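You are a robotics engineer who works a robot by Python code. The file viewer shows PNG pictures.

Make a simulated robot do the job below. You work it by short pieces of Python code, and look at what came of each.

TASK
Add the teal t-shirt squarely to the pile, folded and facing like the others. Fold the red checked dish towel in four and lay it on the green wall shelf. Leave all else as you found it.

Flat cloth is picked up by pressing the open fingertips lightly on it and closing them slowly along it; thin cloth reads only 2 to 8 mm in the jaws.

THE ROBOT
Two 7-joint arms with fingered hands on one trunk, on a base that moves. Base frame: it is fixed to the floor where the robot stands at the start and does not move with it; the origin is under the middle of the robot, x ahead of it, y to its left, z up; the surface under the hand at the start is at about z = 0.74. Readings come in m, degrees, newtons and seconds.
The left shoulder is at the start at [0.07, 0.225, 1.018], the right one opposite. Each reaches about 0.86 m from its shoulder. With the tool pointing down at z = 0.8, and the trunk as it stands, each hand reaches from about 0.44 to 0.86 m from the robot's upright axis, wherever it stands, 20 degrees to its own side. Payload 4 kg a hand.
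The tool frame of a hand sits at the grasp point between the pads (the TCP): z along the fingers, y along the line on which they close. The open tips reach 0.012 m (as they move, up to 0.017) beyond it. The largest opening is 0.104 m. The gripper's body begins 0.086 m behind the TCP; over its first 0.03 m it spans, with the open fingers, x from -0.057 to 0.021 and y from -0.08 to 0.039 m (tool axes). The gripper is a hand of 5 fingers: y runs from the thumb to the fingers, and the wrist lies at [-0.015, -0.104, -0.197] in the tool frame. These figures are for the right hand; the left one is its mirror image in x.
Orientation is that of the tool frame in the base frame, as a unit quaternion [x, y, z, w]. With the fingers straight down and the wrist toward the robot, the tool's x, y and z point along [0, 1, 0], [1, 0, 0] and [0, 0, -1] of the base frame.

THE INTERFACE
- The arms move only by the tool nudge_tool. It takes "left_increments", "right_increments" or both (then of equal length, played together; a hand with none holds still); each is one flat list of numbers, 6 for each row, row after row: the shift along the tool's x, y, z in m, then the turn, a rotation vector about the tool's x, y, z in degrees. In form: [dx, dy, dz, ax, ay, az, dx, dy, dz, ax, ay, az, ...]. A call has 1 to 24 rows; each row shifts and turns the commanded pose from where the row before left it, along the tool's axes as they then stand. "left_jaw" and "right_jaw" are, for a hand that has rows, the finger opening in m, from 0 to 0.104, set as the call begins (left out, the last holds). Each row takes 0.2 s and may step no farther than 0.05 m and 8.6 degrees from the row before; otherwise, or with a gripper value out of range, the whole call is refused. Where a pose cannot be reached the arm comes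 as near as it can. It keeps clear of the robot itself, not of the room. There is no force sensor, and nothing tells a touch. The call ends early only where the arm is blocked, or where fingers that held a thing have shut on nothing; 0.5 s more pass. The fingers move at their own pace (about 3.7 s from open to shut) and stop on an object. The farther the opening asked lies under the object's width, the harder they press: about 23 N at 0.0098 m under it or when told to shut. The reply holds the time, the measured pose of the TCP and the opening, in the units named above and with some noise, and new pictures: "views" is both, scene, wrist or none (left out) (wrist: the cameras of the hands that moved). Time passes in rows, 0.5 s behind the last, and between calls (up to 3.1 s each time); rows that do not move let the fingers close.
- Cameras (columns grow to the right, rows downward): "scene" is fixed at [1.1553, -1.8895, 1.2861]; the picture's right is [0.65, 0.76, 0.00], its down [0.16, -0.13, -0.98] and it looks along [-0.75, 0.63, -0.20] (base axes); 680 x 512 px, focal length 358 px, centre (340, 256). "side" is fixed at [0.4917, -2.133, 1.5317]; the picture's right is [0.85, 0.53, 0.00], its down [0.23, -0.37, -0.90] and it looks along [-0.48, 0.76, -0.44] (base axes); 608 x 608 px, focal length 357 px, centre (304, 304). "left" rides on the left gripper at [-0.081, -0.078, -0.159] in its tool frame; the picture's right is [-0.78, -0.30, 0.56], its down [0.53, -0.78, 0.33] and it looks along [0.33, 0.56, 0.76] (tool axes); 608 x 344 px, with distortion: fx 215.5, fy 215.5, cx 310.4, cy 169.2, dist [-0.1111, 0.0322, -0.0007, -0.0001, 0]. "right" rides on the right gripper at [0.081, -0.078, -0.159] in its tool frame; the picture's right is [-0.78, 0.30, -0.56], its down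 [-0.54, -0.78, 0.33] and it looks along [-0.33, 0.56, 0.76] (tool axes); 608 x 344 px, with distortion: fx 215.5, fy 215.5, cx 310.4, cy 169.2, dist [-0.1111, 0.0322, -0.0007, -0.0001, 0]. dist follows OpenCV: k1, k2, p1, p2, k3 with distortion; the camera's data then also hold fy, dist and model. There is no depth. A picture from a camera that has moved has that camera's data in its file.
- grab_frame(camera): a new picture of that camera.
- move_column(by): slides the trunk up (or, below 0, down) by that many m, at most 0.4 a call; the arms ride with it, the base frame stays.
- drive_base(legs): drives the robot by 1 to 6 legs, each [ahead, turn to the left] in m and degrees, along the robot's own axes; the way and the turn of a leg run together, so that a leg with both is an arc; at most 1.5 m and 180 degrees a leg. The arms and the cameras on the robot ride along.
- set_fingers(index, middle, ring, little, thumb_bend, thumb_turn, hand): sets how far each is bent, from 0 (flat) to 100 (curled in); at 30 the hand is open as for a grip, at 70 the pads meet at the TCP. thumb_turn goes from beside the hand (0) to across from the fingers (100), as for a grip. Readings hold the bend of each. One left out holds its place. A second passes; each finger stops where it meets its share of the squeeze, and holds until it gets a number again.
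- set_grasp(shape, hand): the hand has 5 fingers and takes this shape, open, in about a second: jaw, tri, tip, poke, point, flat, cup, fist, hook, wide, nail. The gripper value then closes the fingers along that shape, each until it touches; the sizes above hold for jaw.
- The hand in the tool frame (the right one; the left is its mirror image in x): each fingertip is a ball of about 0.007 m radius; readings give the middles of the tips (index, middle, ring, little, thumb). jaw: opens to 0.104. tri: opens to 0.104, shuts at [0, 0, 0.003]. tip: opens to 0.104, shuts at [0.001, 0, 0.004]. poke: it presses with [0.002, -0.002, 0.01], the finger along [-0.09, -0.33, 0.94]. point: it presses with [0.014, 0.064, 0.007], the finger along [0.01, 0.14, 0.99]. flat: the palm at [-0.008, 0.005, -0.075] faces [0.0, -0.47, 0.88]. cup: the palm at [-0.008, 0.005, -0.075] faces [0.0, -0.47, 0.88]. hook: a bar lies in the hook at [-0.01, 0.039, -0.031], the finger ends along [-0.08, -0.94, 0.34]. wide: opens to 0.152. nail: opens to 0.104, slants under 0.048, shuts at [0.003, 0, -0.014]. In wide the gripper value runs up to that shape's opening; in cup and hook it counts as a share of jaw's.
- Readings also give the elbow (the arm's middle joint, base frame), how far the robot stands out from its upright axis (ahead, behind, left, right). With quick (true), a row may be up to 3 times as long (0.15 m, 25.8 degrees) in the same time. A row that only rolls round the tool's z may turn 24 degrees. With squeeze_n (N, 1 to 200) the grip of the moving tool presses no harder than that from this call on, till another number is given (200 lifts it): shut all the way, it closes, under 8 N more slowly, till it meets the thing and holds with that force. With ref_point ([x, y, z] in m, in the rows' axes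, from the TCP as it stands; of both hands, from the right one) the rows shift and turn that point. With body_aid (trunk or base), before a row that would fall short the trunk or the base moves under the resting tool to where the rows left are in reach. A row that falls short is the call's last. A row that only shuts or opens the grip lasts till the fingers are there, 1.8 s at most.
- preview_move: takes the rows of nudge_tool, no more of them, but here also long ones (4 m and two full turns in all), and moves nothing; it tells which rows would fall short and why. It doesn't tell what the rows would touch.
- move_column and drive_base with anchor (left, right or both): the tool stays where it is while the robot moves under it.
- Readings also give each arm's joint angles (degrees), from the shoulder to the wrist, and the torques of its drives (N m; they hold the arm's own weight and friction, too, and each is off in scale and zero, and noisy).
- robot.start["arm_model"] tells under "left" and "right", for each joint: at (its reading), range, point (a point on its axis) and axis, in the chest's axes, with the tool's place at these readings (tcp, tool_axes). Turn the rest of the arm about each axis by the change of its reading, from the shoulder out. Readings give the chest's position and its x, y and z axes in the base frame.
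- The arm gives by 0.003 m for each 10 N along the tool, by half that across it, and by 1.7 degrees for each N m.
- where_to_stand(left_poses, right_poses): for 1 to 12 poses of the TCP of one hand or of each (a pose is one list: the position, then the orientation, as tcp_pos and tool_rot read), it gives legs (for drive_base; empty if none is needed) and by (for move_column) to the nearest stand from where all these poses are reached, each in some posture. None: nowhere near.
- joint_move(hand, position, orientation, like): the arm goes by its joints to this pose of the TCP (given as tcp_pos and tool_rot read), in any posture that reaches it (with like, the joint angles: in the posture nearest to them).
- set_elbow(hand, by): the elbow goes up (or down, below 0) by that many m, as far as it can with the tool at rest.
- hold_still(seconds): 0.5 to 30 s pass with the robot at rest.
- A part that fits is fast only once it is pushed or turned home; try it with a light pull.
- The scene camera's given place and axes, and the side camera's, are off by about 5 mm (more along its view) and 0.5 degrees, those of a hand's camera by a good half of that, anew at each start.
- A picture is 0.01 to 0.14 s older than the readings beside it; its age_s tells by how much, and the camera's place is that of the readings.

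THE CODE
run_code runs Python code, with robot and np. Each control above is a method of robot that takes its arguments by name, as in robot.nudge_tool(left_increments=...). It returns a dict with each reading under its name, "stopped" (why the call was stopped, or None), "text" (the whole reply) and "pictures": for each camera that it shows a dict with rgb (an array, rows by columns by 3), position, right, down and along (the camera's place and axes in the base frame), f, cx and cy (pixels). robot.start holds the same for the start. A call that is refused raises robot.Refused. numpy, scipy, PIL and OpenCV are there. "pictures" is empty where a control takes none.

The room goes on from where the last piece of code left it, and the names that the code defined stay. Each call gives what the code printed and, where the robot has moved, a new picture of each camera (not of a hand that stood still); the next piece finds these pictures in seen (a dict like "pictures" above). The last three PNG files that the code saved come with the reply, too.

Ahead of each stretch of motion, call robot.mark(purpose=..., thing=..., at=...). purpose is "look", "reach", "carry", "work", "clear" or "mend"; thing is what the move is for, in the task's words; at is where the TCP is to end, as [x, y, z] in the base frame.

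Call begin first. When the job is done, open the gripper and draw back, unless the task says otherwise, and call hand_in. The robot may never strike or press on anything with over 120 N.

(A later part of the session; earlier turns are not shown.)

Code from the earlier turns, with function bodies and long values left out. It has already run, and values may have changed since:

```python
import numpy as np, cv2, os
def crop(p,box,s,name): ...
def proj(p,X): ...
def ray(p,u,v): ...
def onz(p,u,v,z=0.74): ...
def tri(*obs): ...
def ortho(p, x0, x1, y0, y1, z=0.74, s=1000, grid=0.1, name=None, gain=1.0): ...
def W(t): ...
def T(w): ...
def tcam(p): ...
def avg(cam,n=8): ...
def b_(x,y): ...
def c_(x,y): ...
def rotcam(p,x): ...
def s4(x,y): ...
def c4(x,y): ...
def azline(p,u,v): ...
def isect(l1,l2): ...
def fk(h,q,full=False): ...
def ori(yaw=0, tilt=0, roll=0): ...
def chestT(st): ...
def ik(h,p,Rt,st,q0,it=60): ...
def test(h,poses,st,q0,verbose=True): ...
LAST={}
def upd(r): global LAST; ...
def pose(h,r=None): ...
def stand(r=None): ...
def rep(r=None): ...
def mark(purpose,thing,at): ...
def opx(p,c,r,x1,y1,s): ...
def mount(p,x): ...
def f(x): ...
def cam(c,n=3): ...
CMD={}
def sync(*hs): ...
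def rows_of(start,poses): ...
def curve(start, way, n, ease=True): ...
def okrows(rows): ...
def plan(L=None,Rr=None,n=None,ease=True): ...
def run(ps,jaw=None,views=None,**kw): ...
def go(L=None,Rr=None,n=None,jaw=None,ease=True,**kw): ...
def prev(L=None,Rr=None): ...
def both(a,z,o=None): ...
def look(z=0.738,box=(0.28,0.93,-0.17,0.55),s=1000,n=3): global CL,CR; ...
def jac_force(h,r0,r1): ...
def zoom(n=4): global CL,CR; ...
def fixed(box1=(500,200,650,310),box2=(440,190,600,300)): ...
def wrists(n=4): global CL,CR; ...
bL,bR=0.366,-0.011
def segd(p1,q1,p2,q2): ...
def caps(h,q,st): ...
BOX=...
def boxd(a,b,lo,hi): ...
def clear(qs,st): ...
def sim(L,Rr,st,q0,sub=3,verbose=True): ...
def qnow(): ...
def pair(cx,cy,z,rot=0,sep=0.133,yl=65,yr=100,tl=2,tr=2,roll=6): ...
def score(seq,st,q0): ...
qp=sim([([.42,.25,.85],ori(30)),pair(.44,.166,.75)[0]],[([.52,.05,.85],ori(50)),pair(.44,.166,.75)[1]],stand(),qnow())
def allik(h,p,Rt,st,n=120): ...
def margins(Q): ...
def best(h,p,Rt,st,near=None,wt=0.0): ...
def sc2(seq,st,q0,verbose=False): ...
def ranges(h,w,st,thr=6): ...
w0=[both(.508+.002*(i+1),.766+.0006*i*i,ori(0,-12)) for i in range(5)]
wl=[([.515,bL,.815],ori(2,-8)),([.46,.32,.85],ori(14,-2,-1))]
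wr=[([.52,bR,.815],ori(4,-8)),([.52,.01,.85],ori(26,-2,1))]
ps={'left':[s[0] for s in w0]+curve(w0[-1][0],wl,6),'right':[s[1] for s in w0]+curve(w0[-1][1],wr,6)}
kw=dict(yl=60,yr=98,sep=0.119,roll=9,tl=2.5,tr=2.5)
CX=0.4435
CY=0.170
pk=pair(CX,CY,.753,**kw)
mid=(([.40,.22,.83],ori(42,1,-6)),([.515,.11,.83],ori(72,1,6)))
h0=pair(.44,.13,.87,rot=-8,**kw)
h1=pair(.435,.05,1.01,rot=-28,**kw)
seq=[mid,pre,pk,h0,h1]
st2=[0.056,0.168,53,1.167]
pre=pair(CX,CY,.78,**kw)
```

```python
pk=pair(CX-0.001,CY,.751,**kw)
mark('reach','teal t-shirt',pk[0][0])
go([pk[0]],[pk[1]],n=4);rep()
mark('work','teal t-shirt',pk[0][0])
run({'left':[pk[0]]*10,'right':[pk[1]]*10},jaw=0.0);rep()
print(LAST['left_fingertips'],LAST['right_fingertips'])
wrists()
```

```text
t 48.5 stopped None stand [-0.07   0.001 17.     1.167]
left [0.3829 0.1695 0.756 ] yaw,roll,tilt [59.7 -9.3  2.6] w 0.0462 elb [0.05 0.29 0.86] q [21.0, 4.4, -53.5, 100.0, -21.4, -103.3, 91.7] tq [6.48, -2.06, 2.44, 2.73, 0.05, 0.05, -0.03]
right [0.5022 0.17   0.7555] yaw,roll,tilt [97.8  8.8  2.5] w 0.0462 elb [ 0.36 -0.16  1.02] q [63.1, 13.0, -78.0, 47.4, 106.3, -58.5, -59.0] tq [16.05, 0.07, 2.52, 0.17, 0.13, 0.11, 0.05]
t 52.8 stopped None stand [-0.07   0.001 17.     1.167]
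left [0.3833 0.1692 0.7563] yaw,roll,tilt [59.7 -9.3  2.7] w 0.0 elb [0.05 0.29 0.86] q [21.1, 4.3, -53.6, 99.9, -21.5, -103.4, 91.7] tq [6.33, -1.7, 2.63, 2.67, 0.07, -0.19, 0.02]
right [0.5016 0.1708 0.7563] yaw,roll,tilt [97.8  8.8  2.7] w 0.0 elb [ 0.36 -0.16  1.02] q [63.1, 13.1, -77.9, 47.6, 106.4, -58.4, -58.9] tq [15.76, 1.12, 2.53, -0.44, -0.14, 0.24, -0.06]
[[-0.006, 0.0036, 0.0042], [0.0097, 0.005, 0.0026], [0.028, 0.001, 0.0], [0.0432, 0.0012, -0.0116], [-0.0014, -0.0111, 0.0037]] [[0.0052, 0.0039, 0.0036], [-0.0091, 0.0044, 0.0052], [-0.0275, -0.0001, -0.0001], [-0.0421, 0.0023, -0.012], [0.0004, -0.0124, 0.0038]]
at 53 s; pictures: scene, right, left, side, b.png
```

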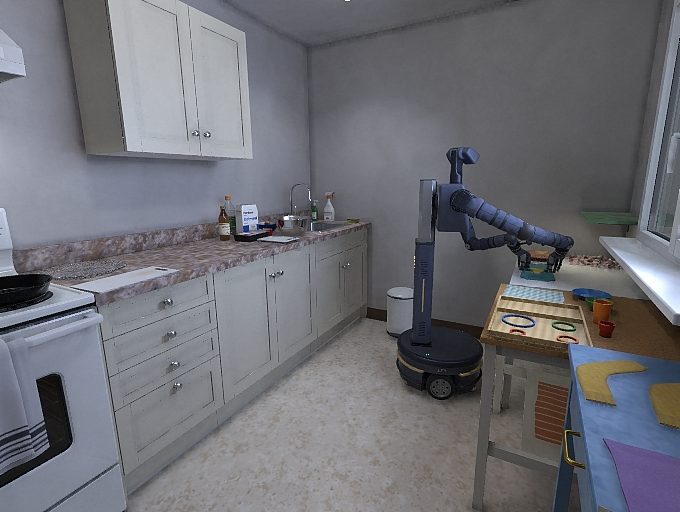

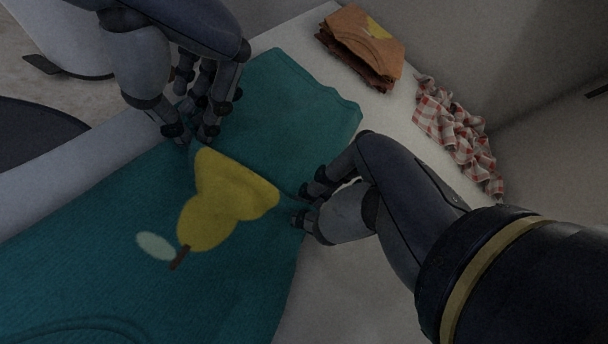

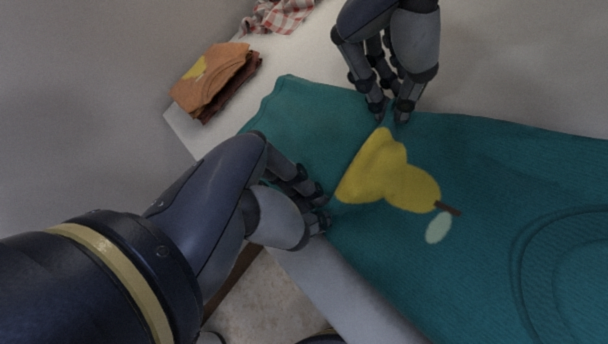

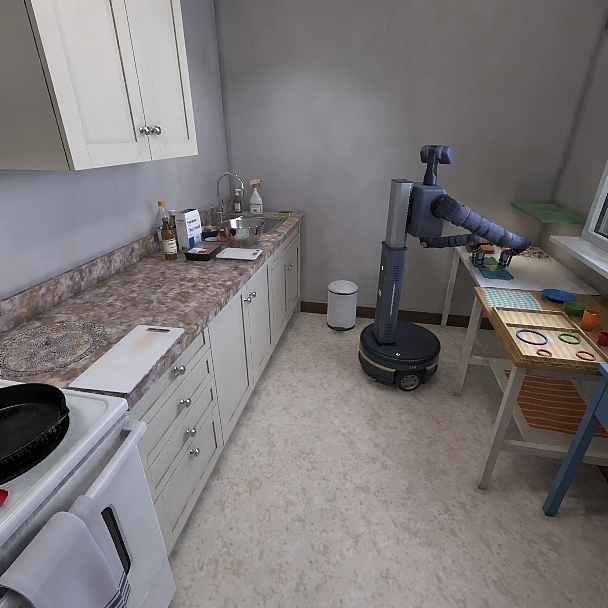

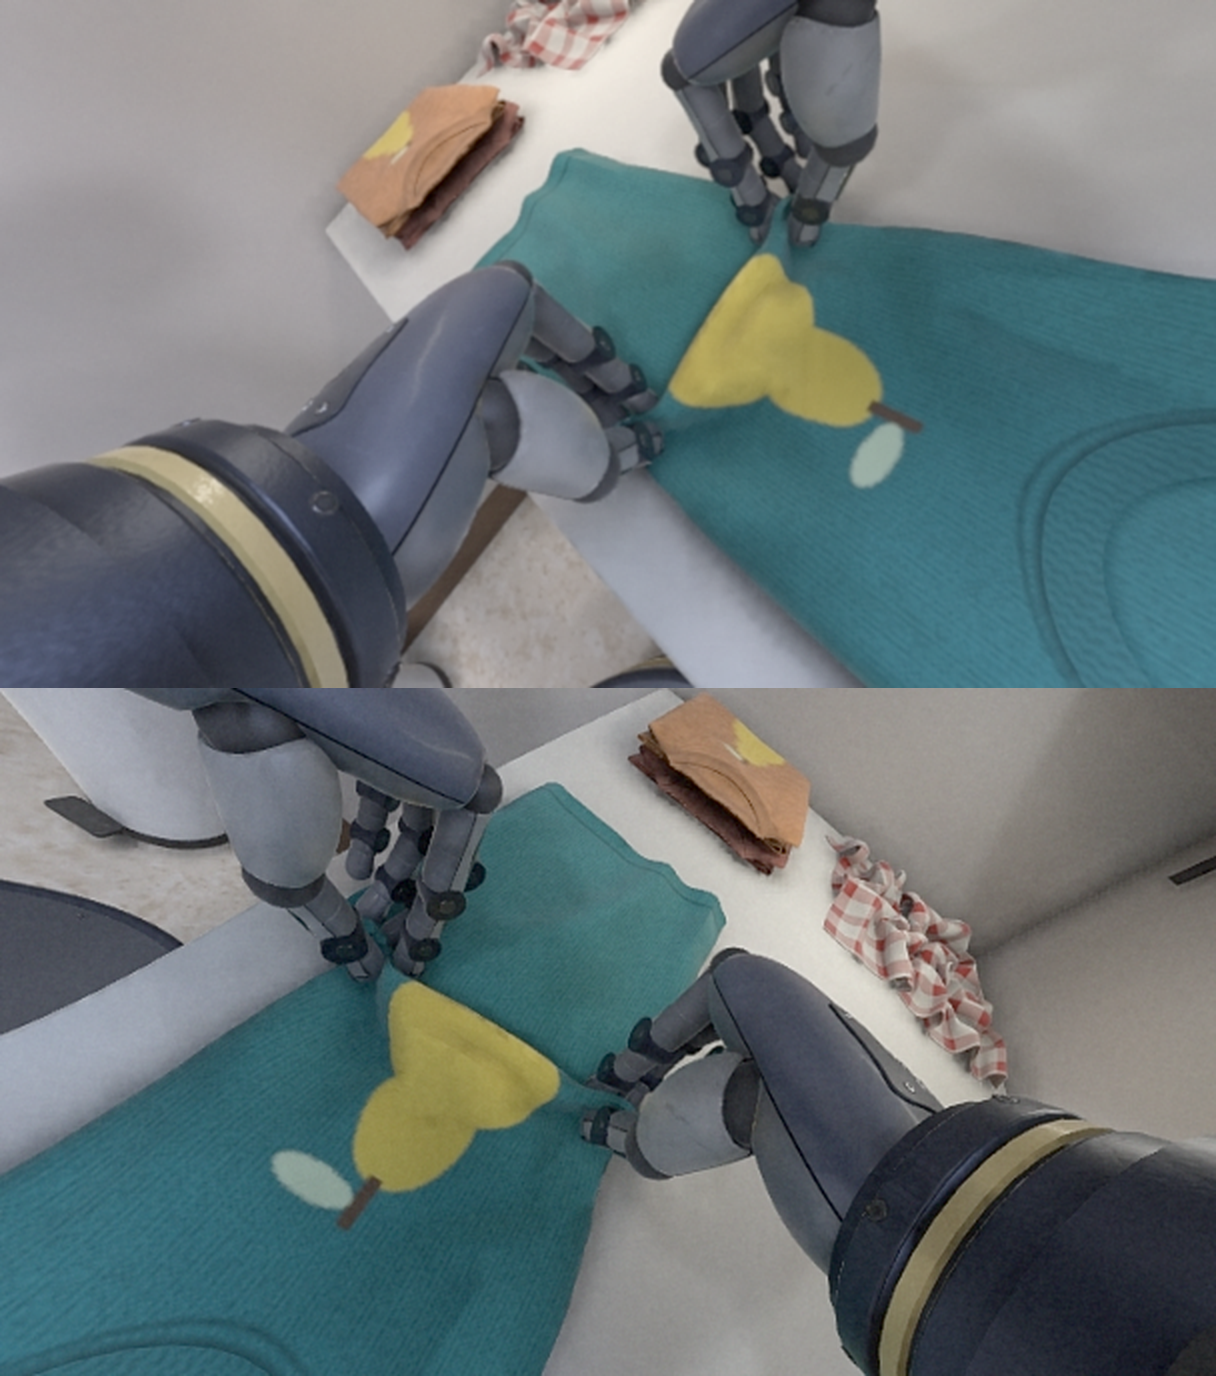

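```python
CX=0.4425
hA=pair(CX,.15,.82,**kw);hB=pair(CX,.10,.92,rot=-4,**kw);h1=pair(.435,.05,1.01,rot=-28,**kw)
ps=plan([hA[0],hB[0],h1[0]],[hA[1],hB[1],h1[1]],n=16)
prev(ps['left'],ps['right'])
mark('carry','teal t-shirt',pair(.465,.672,.80,**kw)[0][0])
run({h:ps[h][:9] for h in ps});rep();print(clear(qnow(),stand()))
fixed();wrists()
```

```text
every row is in reach
t 56.9 stopped None stand [-0.07   0.001 17.     1.167]
left [0.383  0.1056 0.9168] yaw,roll,tilt [56.3 -9.2  2.4] w 0.0 elb [0.25 0.34 1.18] q [92.8, 3.6, -103.6, 108.3, 59.0, -104.3, 146.8] tq [13.28, 0.36, 9.19, -0.19, -0.9, -0.31, 0.12]
right [0.5018 0.0987 0.9161] yaw,roll,tilt [94.2  8.7  2.4] w 0.0 elb [ 0.38 -0.27  1.1 ] q [75.8, 33.5, -77.9, 77.5, 108.1, -64.1, -38.2] tq [18.15, 0.98, 7.05, -0.5, 0.58, 0.48, 0.02]
((np.float64(0.101), 'rhand-shelf'), (np.float64(0.026), 'cam-cam'))
at 57 s; pictures: scene, right, left, side, c.png, b.png
```

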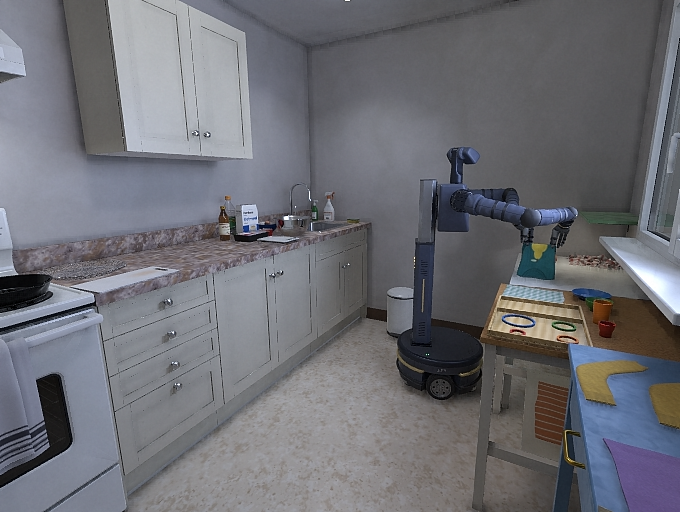

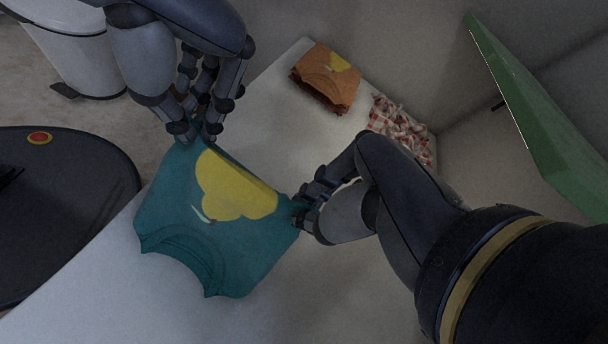

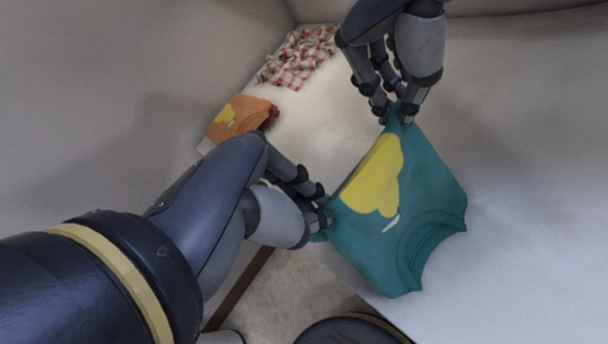

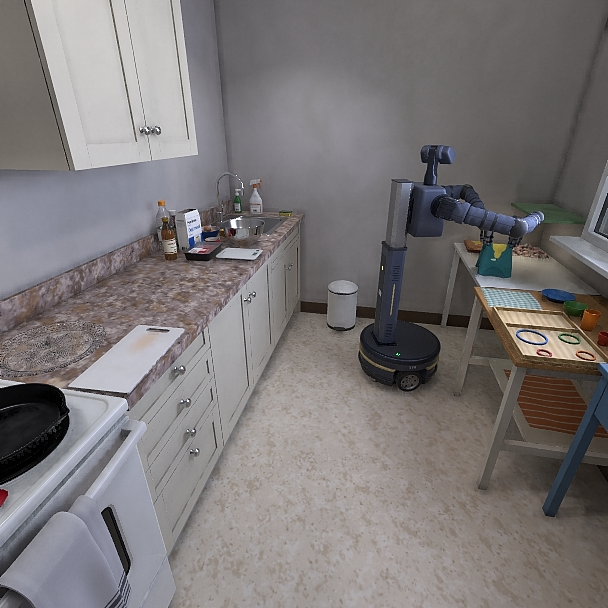

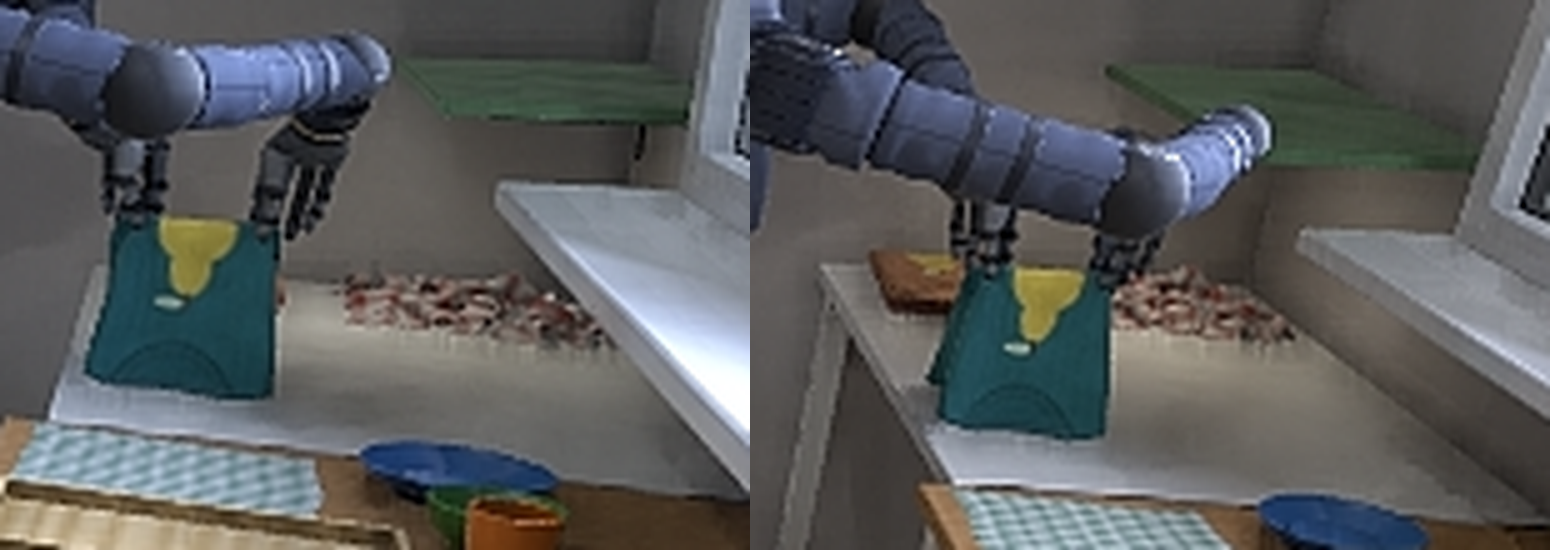

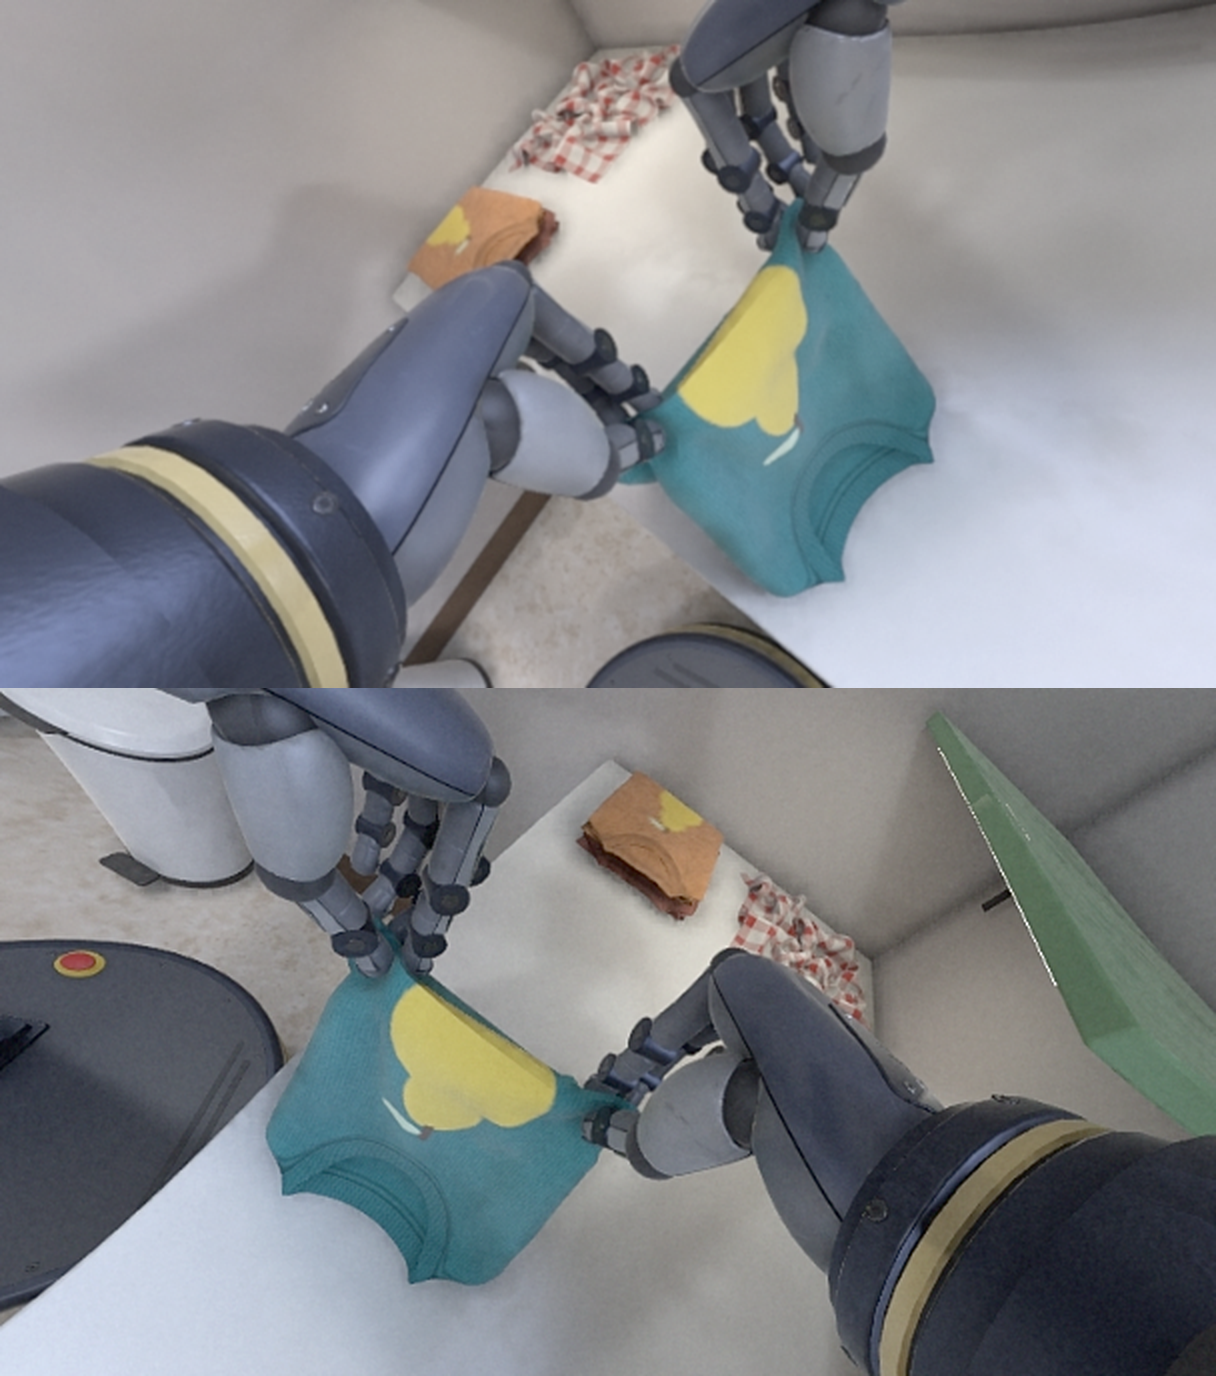

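```python
run({h:ps[h][9:] for h in ps});rep();print(clear(qnow(),stand()))
fixed();wrists()
```

```text
t 59.1 stopped None stand [-0.07   0.001 17.     1.168]
left [0.3819 0.0774 1.011 ] yaw,roll,tilt [32.2 -8.9  2.8] w 0.0 elb [0.23 0.36 1.24] q [102.7, 8.5, -95.1, 115.1, 62.1, -96.4, 124.1] tq [13.74, 0.36, 9.8, -1.05, -0.93, -0.3, 0.07]
right [0.4868 0.0218 1.0104] yaw,roll,tilt [69.9  8.9  2.6] w 0.0 elb [ 0.34 -0.37  1.15] q [84.9, 53.1, -77.9, 101.7, 100.1, -59.6, -3.7] tq [15.41, 1.08, 7.27, -1.85, 0.21, 0.7, 0.01]
((np.float64(0.153), 'rhand-shelf'), (np.float64(0.026), 'cam-cam'))
at 60 s; pictures: scene, right, left, side, c.png, b.png
```

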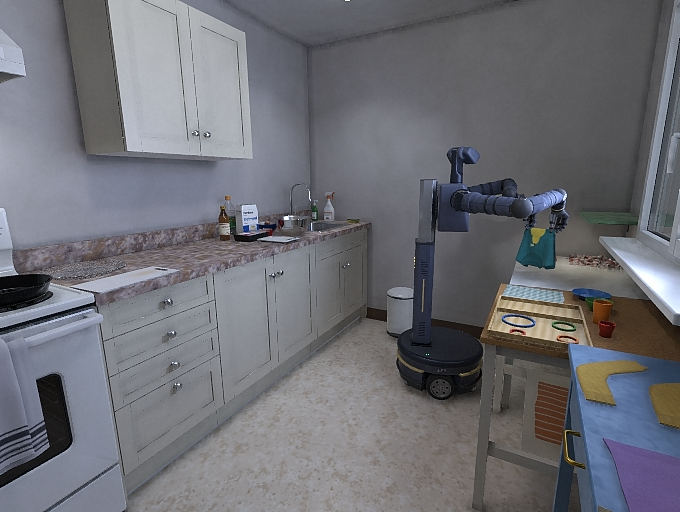

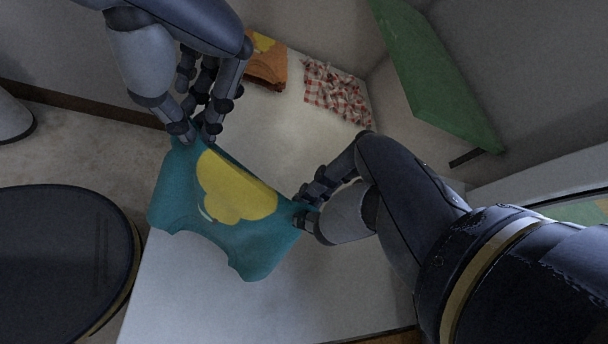

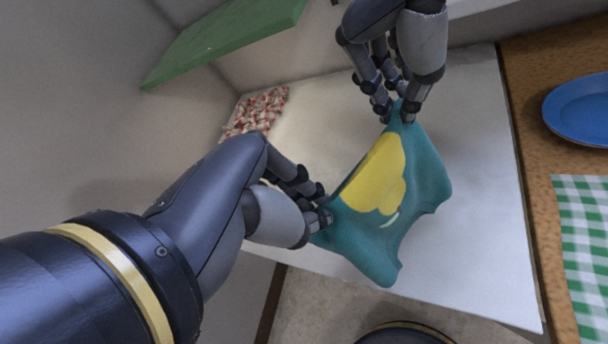

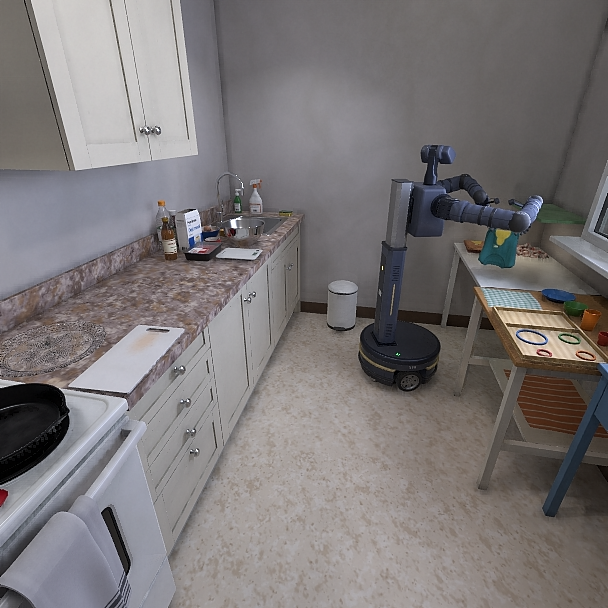

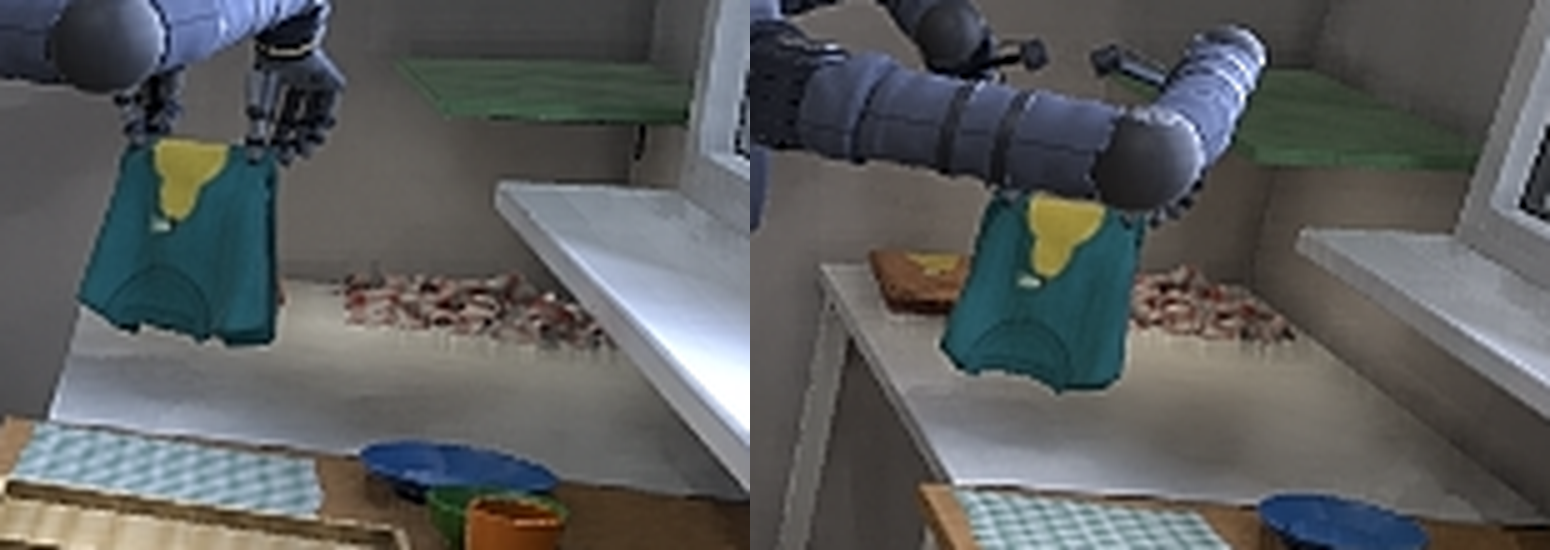

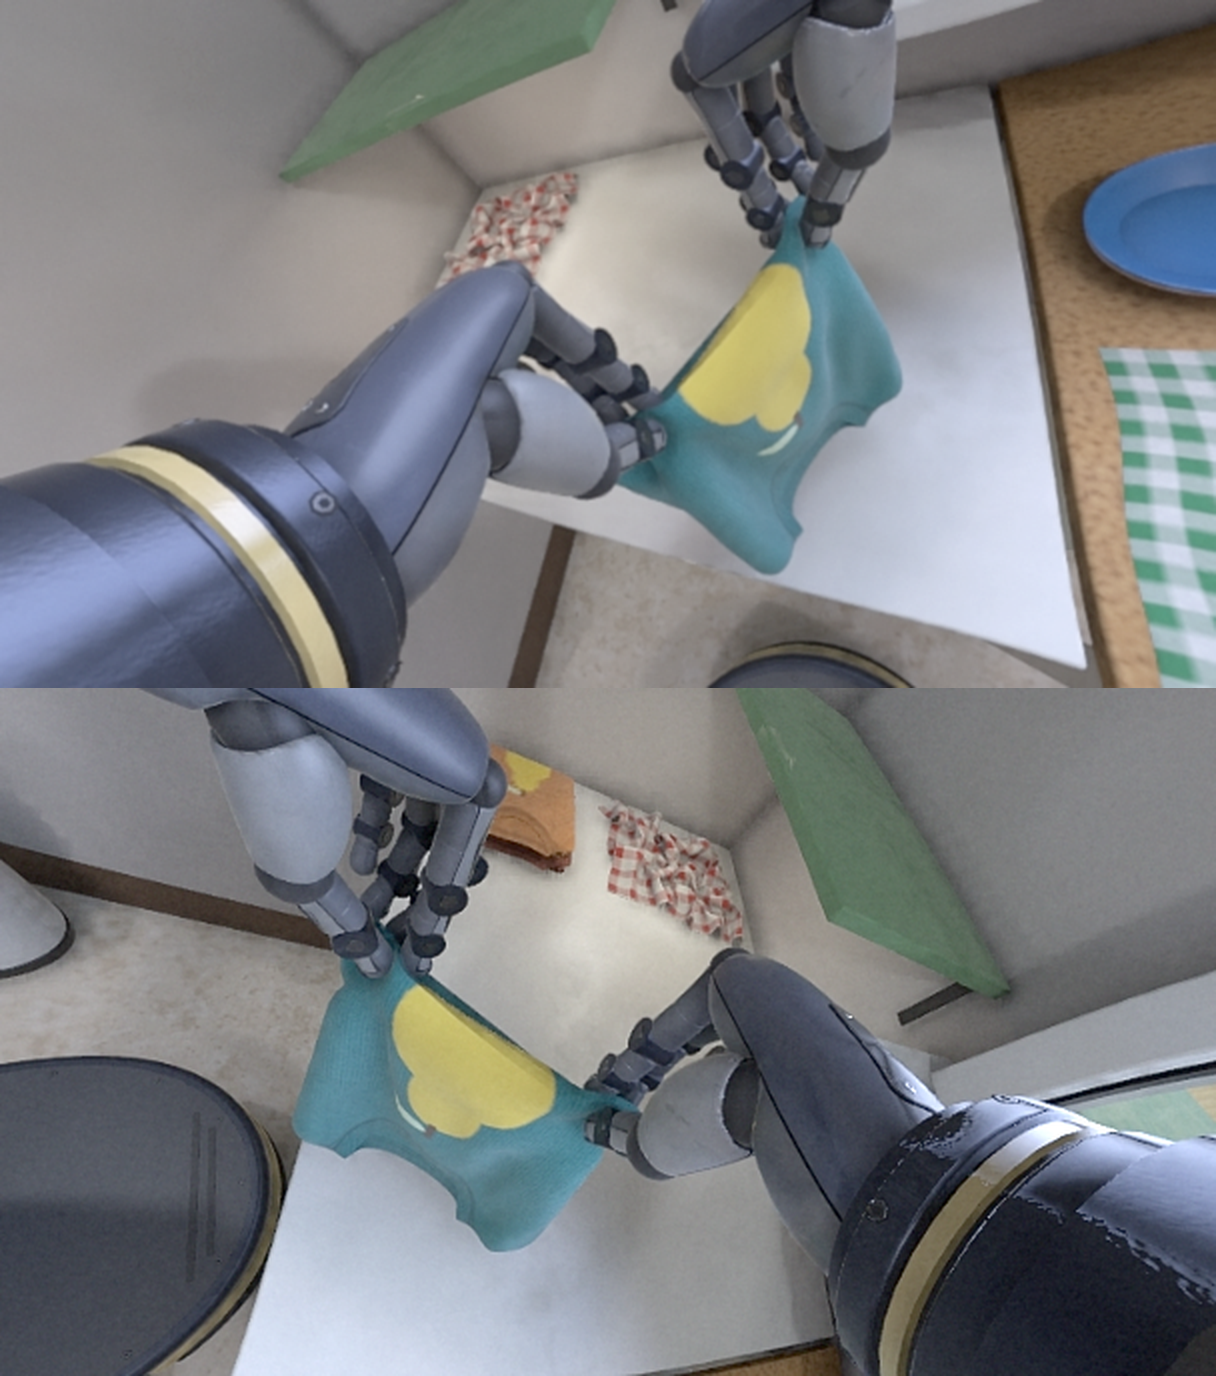

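```python
print('shelf near front bottom',tri((CL,590/2,50/2),(CR,830/2,(920-688)/2)))
print('shelf near back bottom',onz(CR,1000/2,(998-688)/2,1.037),'far front bottom',onz(CL,292/2,181/2,1.037))
print('collar tips',tri((CL,803/2,535/2),(CR,345/2,(1158-688)/2)),tri((CL,866/2,424/2),(CR,456/2,(1218-688)/2)))
mark('carry','teal t-shirt',[0.394,0.48,1.01])
upd(robot.drive_base(legs=[[0,34.5],[0.205,0]]));rep();sync();print(clear(qnow(),stand()))
fixed();wrists()
```

```text
shelf near front bottom (array([0.6504, 0.1638, 1.0417]), [0.0031, 0.0031])
shelf near back bottom [0.9532 0.1796 1.037 ] far front bottom [0.6492 0.6687 1.037 ]
collar tips (array([0.3595, 0.0251, 0.7829]), [0.0037, 0.0037]) (array([ 0.4479, -0.0179,  0.8079]), [0.0034, 0.0034])
t 63.9 stopped None stand [ 0.06   0.165 51.9    1.168]
left [0.3871 0.4824 1.01  ] yaw,roll,tilt [66.4 -9.   2.5] w 0.0 elb [0.1  0.63 1.24] q [102.6, 9.0, -94.9, 115.3, 62.0, -96.0, 123.6] tq [13.74, 0.51, 9.81, -1.24, -1.05, -0.19, 0.08]
right [0.5053 0.496  1.0098] yaw,roll,tilt [104.6   9.1   2.4] w 0.0 elb [0.61 0.09 1.15] q [85.0, 53.1, -77.9, 101.7, 100.2, -59.7, -3.7] tq [15.32, 1.06, 7.46, -1.52, 0.31, 0.77, 0.01]
((np.float64(0.062), 'rupper-shelf'), (np.float64(0.027), 'cam-cam'))
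at 65 s; pictures: scene, right, left, side, c.png, b.png
```

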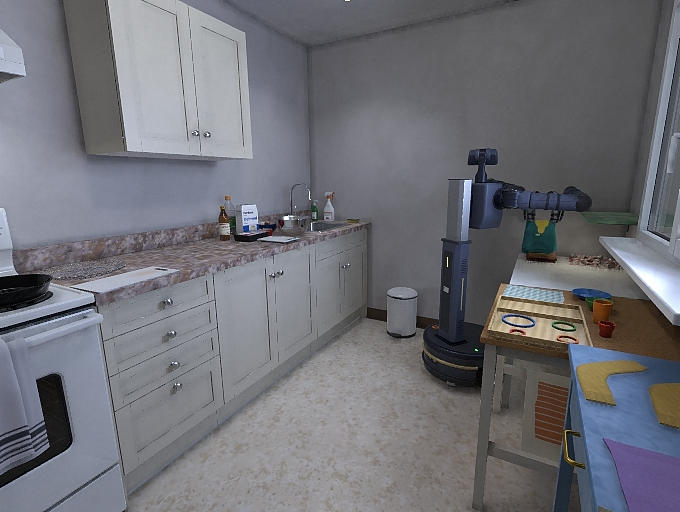

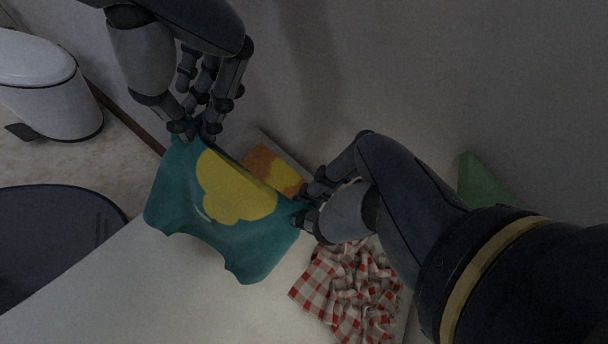

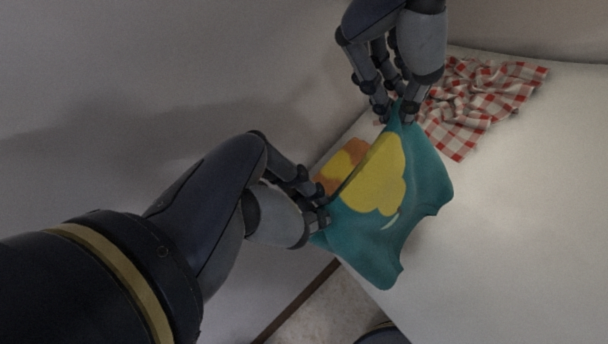

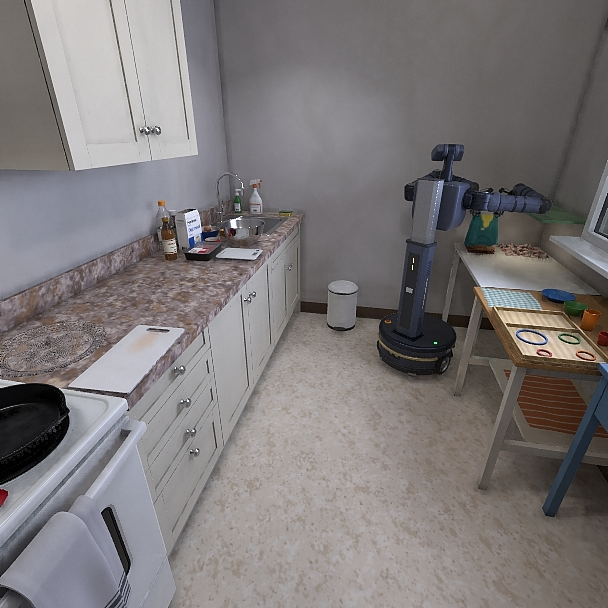

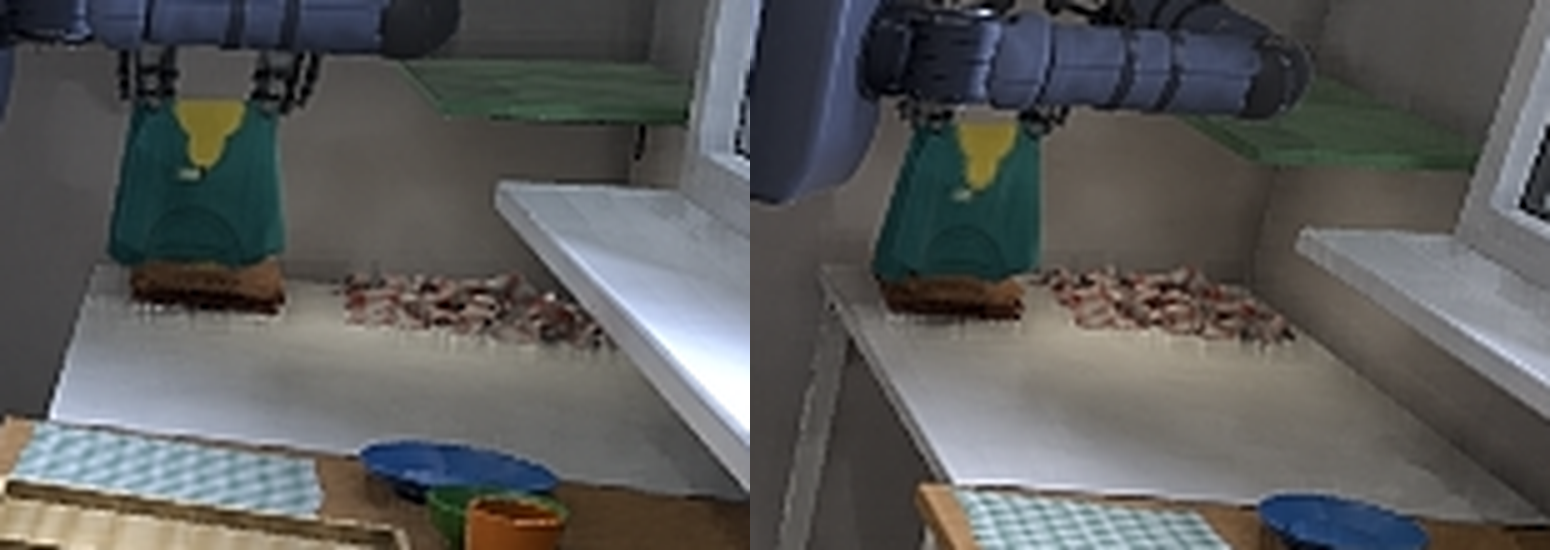

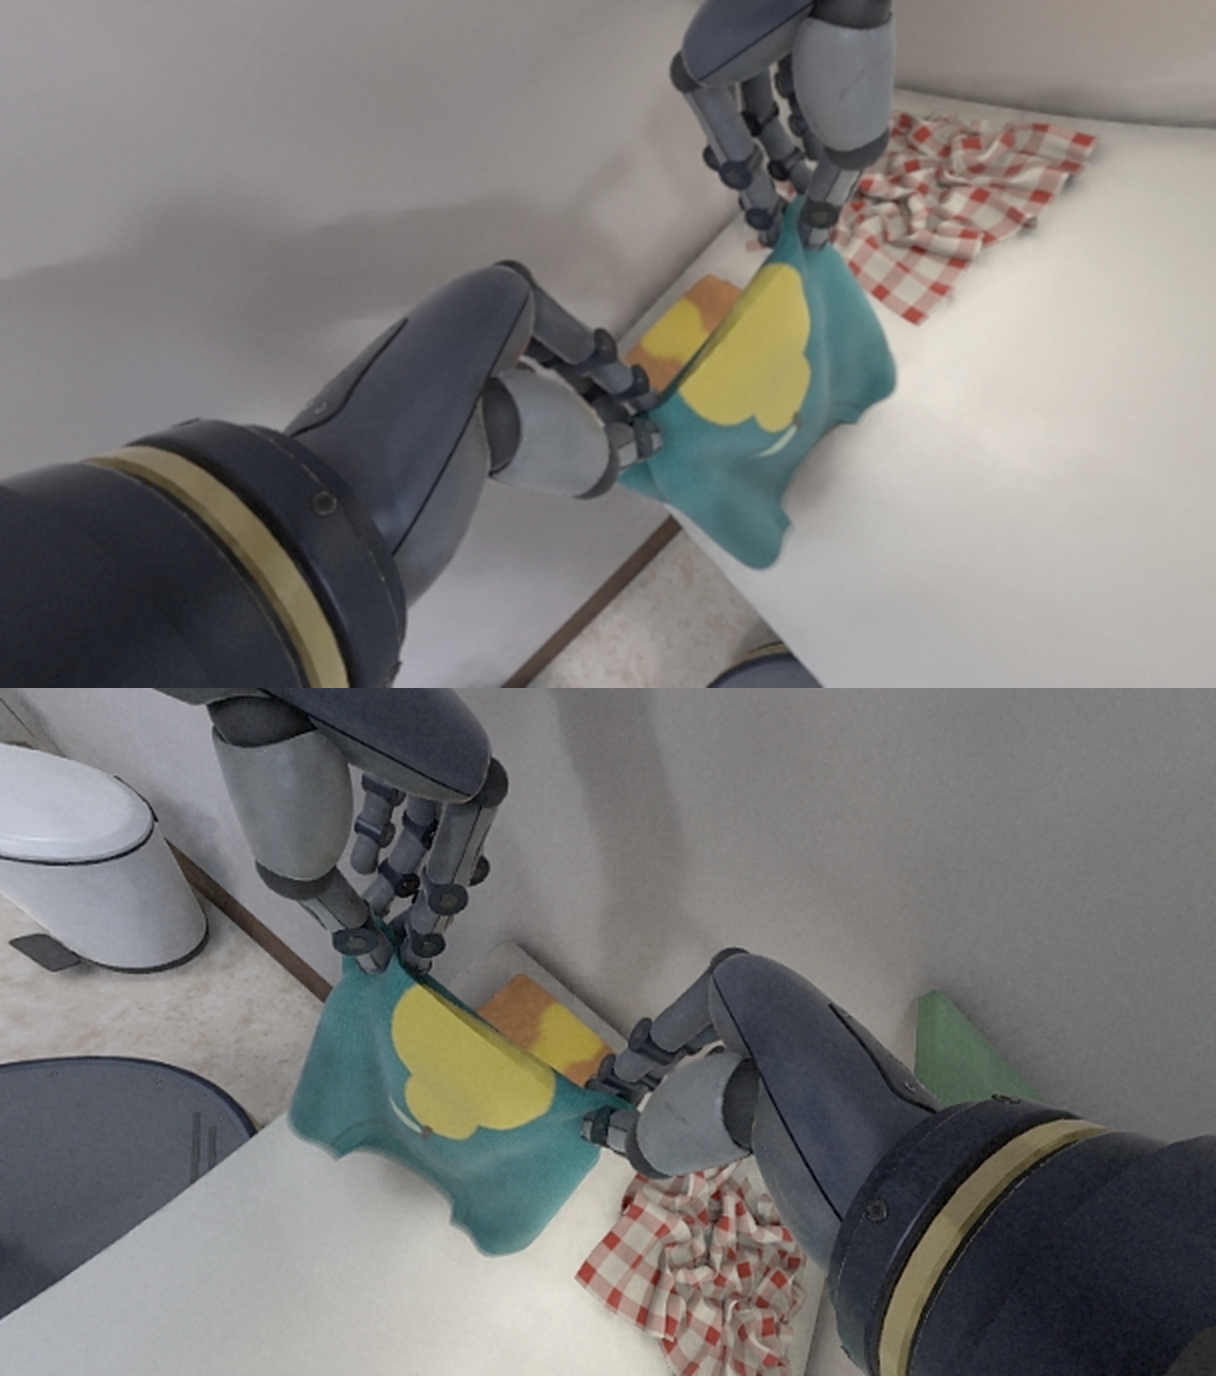

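```python
BOX['shelf']=([0.648,0.16,1.037],[0.95,0.75,1.06])
print('pile far corners',onz(CR,519/2,(974-688)/2,0.766),onz(CL,712/2,275/2,0.766),'table corner',onz(CR,512/2,(944-688)/2,0.74),'towel corner',onz(CR,576/2,(1277-688)/2,0.742),onz(CL,917/2,326/2,0.742))
print('shelf far front top',onz(CR,919/2,(997-688)/2,1.04),onz(CR,933/2,(989-688)/2,1.058))
print('shoulders',tri((CL,765/2,568/2),(CR,291/2,(1125-688)/2)),tri((CL,895/2,385/2),(CR,497/2,(1256-688)/2)))
print('collar',tri((CL,791/2,527/2),(CR,338/2,(1158-688)/2)),tri((CL,855/2,423/2),(CR,451/2,(1221-688)/2)))
print('pear at ridge',tri((CL,680/2,395/2),(CR,415/2,(985-688)/2)),tri((CL,780/2,266/2),(CR,553/2,(1075-688)/2)))
Wy=[pair(.475,.47,.99,**kw),pair(.474,.505,.955,**kw),pair(.47,.57,.89,**kw),pair(.468,.62,.845,**kw),pair(.467,.672,.80,**kw)]
for dz in(0,0.05):
    st=stand();st[3]+=dz
    dense=plan([w[0] for w in Wy],[w[1] for w in Wy],n=10,ease=False)
    sim(dense['left'],dense['right'],st,qnow())
ortho(CL,0.55,0.95,0.40,0.78,z=0.75,s=1800,grid=0.05,gain=1.4,name='a.png');ortho(CR,0.55,0.95,0.40,0.78,z=0.75,s=1800,grid=0.05,gain=1.9,name='b.png')
TW=[CL,CR]
```

```text
pile far corners [0.3768 0.6869 0.766 ] [0.55   0.6702 0.766 ] table corner [0.3356 0.7335 0.74  ] towel corner [0.6241 0.4755 0.742 ] [0.6212 0.4649 0.742 ]
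shelf far front top [0.6604 0.7301 1.04  ] [0.6514 0.7148 1.058 ]
shoulders (array([0.3621, 0.4201, 0.825 ]), [0.0009, 0.0009]) (array([0.5415, 0.4416, 0.787 ]), [0.0012, 0.0012])
collar (array([0.3964, 0.4268, 0.801 ]), [0.0025, 0.0025]) (array([0.4932, 0.4425, 0.7969]), [0.0015, 0.0015])
pear at ridge (array([0.4075, 0.4743, 1.0058]), [0.0031, 0.0031]) (array([0.4772, 0.4755, 1.0183]), [0.0053, 0.0053])
   l e0.000/0 m28(j2) el[0.12 0.62 1.25] | r e0.000/0 m40(j4) el[0.61 0.06 1.15] |  ((np.float64(0.046), 'rwrist-shelf'), (np.float64(0.026), 'cam-cam'))
   l e0.000/0 m30(j2) el[0.11 0.62 1.24] | r e0.000/0 m41(j4) el[0.61 0.06 1.14] |  ((np.float64(0.038), 'rwrist-shelf'), (np.float64(0.026), 'cam-cam'))
   l e0.000/0 m32(j2) el[0.1  0.64 1.23] | r e0.000/0 m46(j4) el[0.61 0.09 1.13] |  ((np.float64(0.032), 'rwrist-shelf'), (np.float64(0.026), 'cam-cam'))
   l e0.000/0 m35(j2) el[0.09 0.64 1.21] | r e0.000/0 m50(j4) el[0.61 0.11 1.12] |  ((np.float64(0.027), 'rwrist-shelf'), (np.float64(0.026), 'cam-cam'))
   l e0.000/0 m37(j3) el[0.08 0.65 1.2 ] | r e0.000/0 m55(j4) el[0.6  0.14 1.11] |  ((np.float64(0.021), 'rfore-shelf'), (np.float64(0.026), 'cam-cam'))
   l e0.000/0 m36(j3) el[0.07 0.66 1.18] | r e0.000/0 m61(j4) el[0.59 0.16 1.1 ] |  ((np.float64(0.014), 'rfore-shelf'), (np.float64(0.026), 'cam-cam'))
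   l e0.000/0 m37(j3) el[0.06 0.66 1.16] | r e0.000/0 m58(j2) el[0.58 0.19 1.09] |  ((np.float64(0.014), 'rfore-shelf'), (np.float64(0.026), 'cam-cam'))
   l e0.000/0 m37(j3) el[0.05 0.67 1.14] | r e0.000/0 m53(j2) el[0.57 0.21 1.08] |  ((np.float64(0.015), 'rfore-shelf'), (np.float64(0.026), 'cam-cam'))
   l e0.000/0 m37(j3) el[0.04 0.67 1.13] | r e0.000/0 m47(j2) el[0.55 0.24 1.07] |  ((np.float64(0.021), 'rfore-shelf'), (np.float64(0.026), 'cam-cam'))
   l e0.000/0 m37(j3) el[0.04 0.67 1.11] | r e0.000/0 m40(j2) el[0.53 0.27 1.06] |  ((np.float64(0.031), 'lhand-wall'), (np.float64(0.027), 'cam-cam'))
   l e0.000/0 m27(j2) el[0.12 0.62 1.26] | r e0.000/0 m40(j4) el[0.61 0.06 1.18] |  ((np.float64(0.046), 'rwrist-shelf'), (np.float64(0.026), 'cam-cam'))
   l e0.000/0 m29(j2) el[0.12 0.63 1.25] | r e0.000/0 m42(j4) el[0.61 0.06 1.18] |  ((np.float64(0.038), 'rwrist-shelf'), (np.float64(0.026), 'cam-cam'))
   l e0.000/0 m32(j2) el[0.1  0.64 1.24] | r e0.000/0 m47(j4) el[0.61 0.09 1.16] |  ((np.float64(0.032), 'rwrist-shelf'), (np.float64(0.026), 'cam-cam'))
   l e0.000/0 m34(j2) el[0.09 0.64 1.22] | r e0.000/0 m52(j4) el[0.6  0.12 1.15] |  ((np.float64(0.027), 'rwrist-shelf'), (np.float64(0.026), 'cam-cam'))
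   l e0.000/0 m36(j3) el[0.08 0.65 1.2 ] | r e0.000/0 m58(j4) el[0.6  0.14 1.14] |  ((np.float64(0.021), 'rfore-shelf'), (np.float64(0.026), 'cam-cam'))
   l e0.000/0 m36(j3) el[0.07 0.66 1.18] | r e0.000/0 m62(j2) el[0.59 0.16 1.13] |  ((np.float64(0.014), 'rfore-shelf'), (np.float64(0.026), 'cam-cam'))
   l e0.000/0 m37(j3) el[0.06 0.66 1.17] | r e0.000/0 m56(j2) el[0.58 0.19 1.12] |  ((np.float64(0.014), 'rfore-shelf'), (np.float64(0.026), 'cam-cam'))
   l e0.000/0 m37(j3) el[0.05 0.66 1.15] | r e0.000/0 m51(j2) el[0.56 0.22 1.1 ] |  ((np.float64(0.015), 'rfore-shelf'), (np.float64(0.026), 'cam-cam'))
   l e0.000/0 m37(j3) el[0.04 0.66 1.14] | r e0.000/0 m44(j2) el[0.54 0.25 1.09] |  ((np.float64(0.021), 'rfore-shelf'), (np.float64(0.026), 'cam-cam'))
   l e0.000/0 m37(j3) el[0.04 0.66 1.13] | r e0.000/0 m36(j2) el[0.51 0.28 1.08] |  ((np.float64(0.031), 'lhand-wall'), (np.float64(0.027), 'cam-cam'))
at 65 s; pictures: a.png, b.png
```

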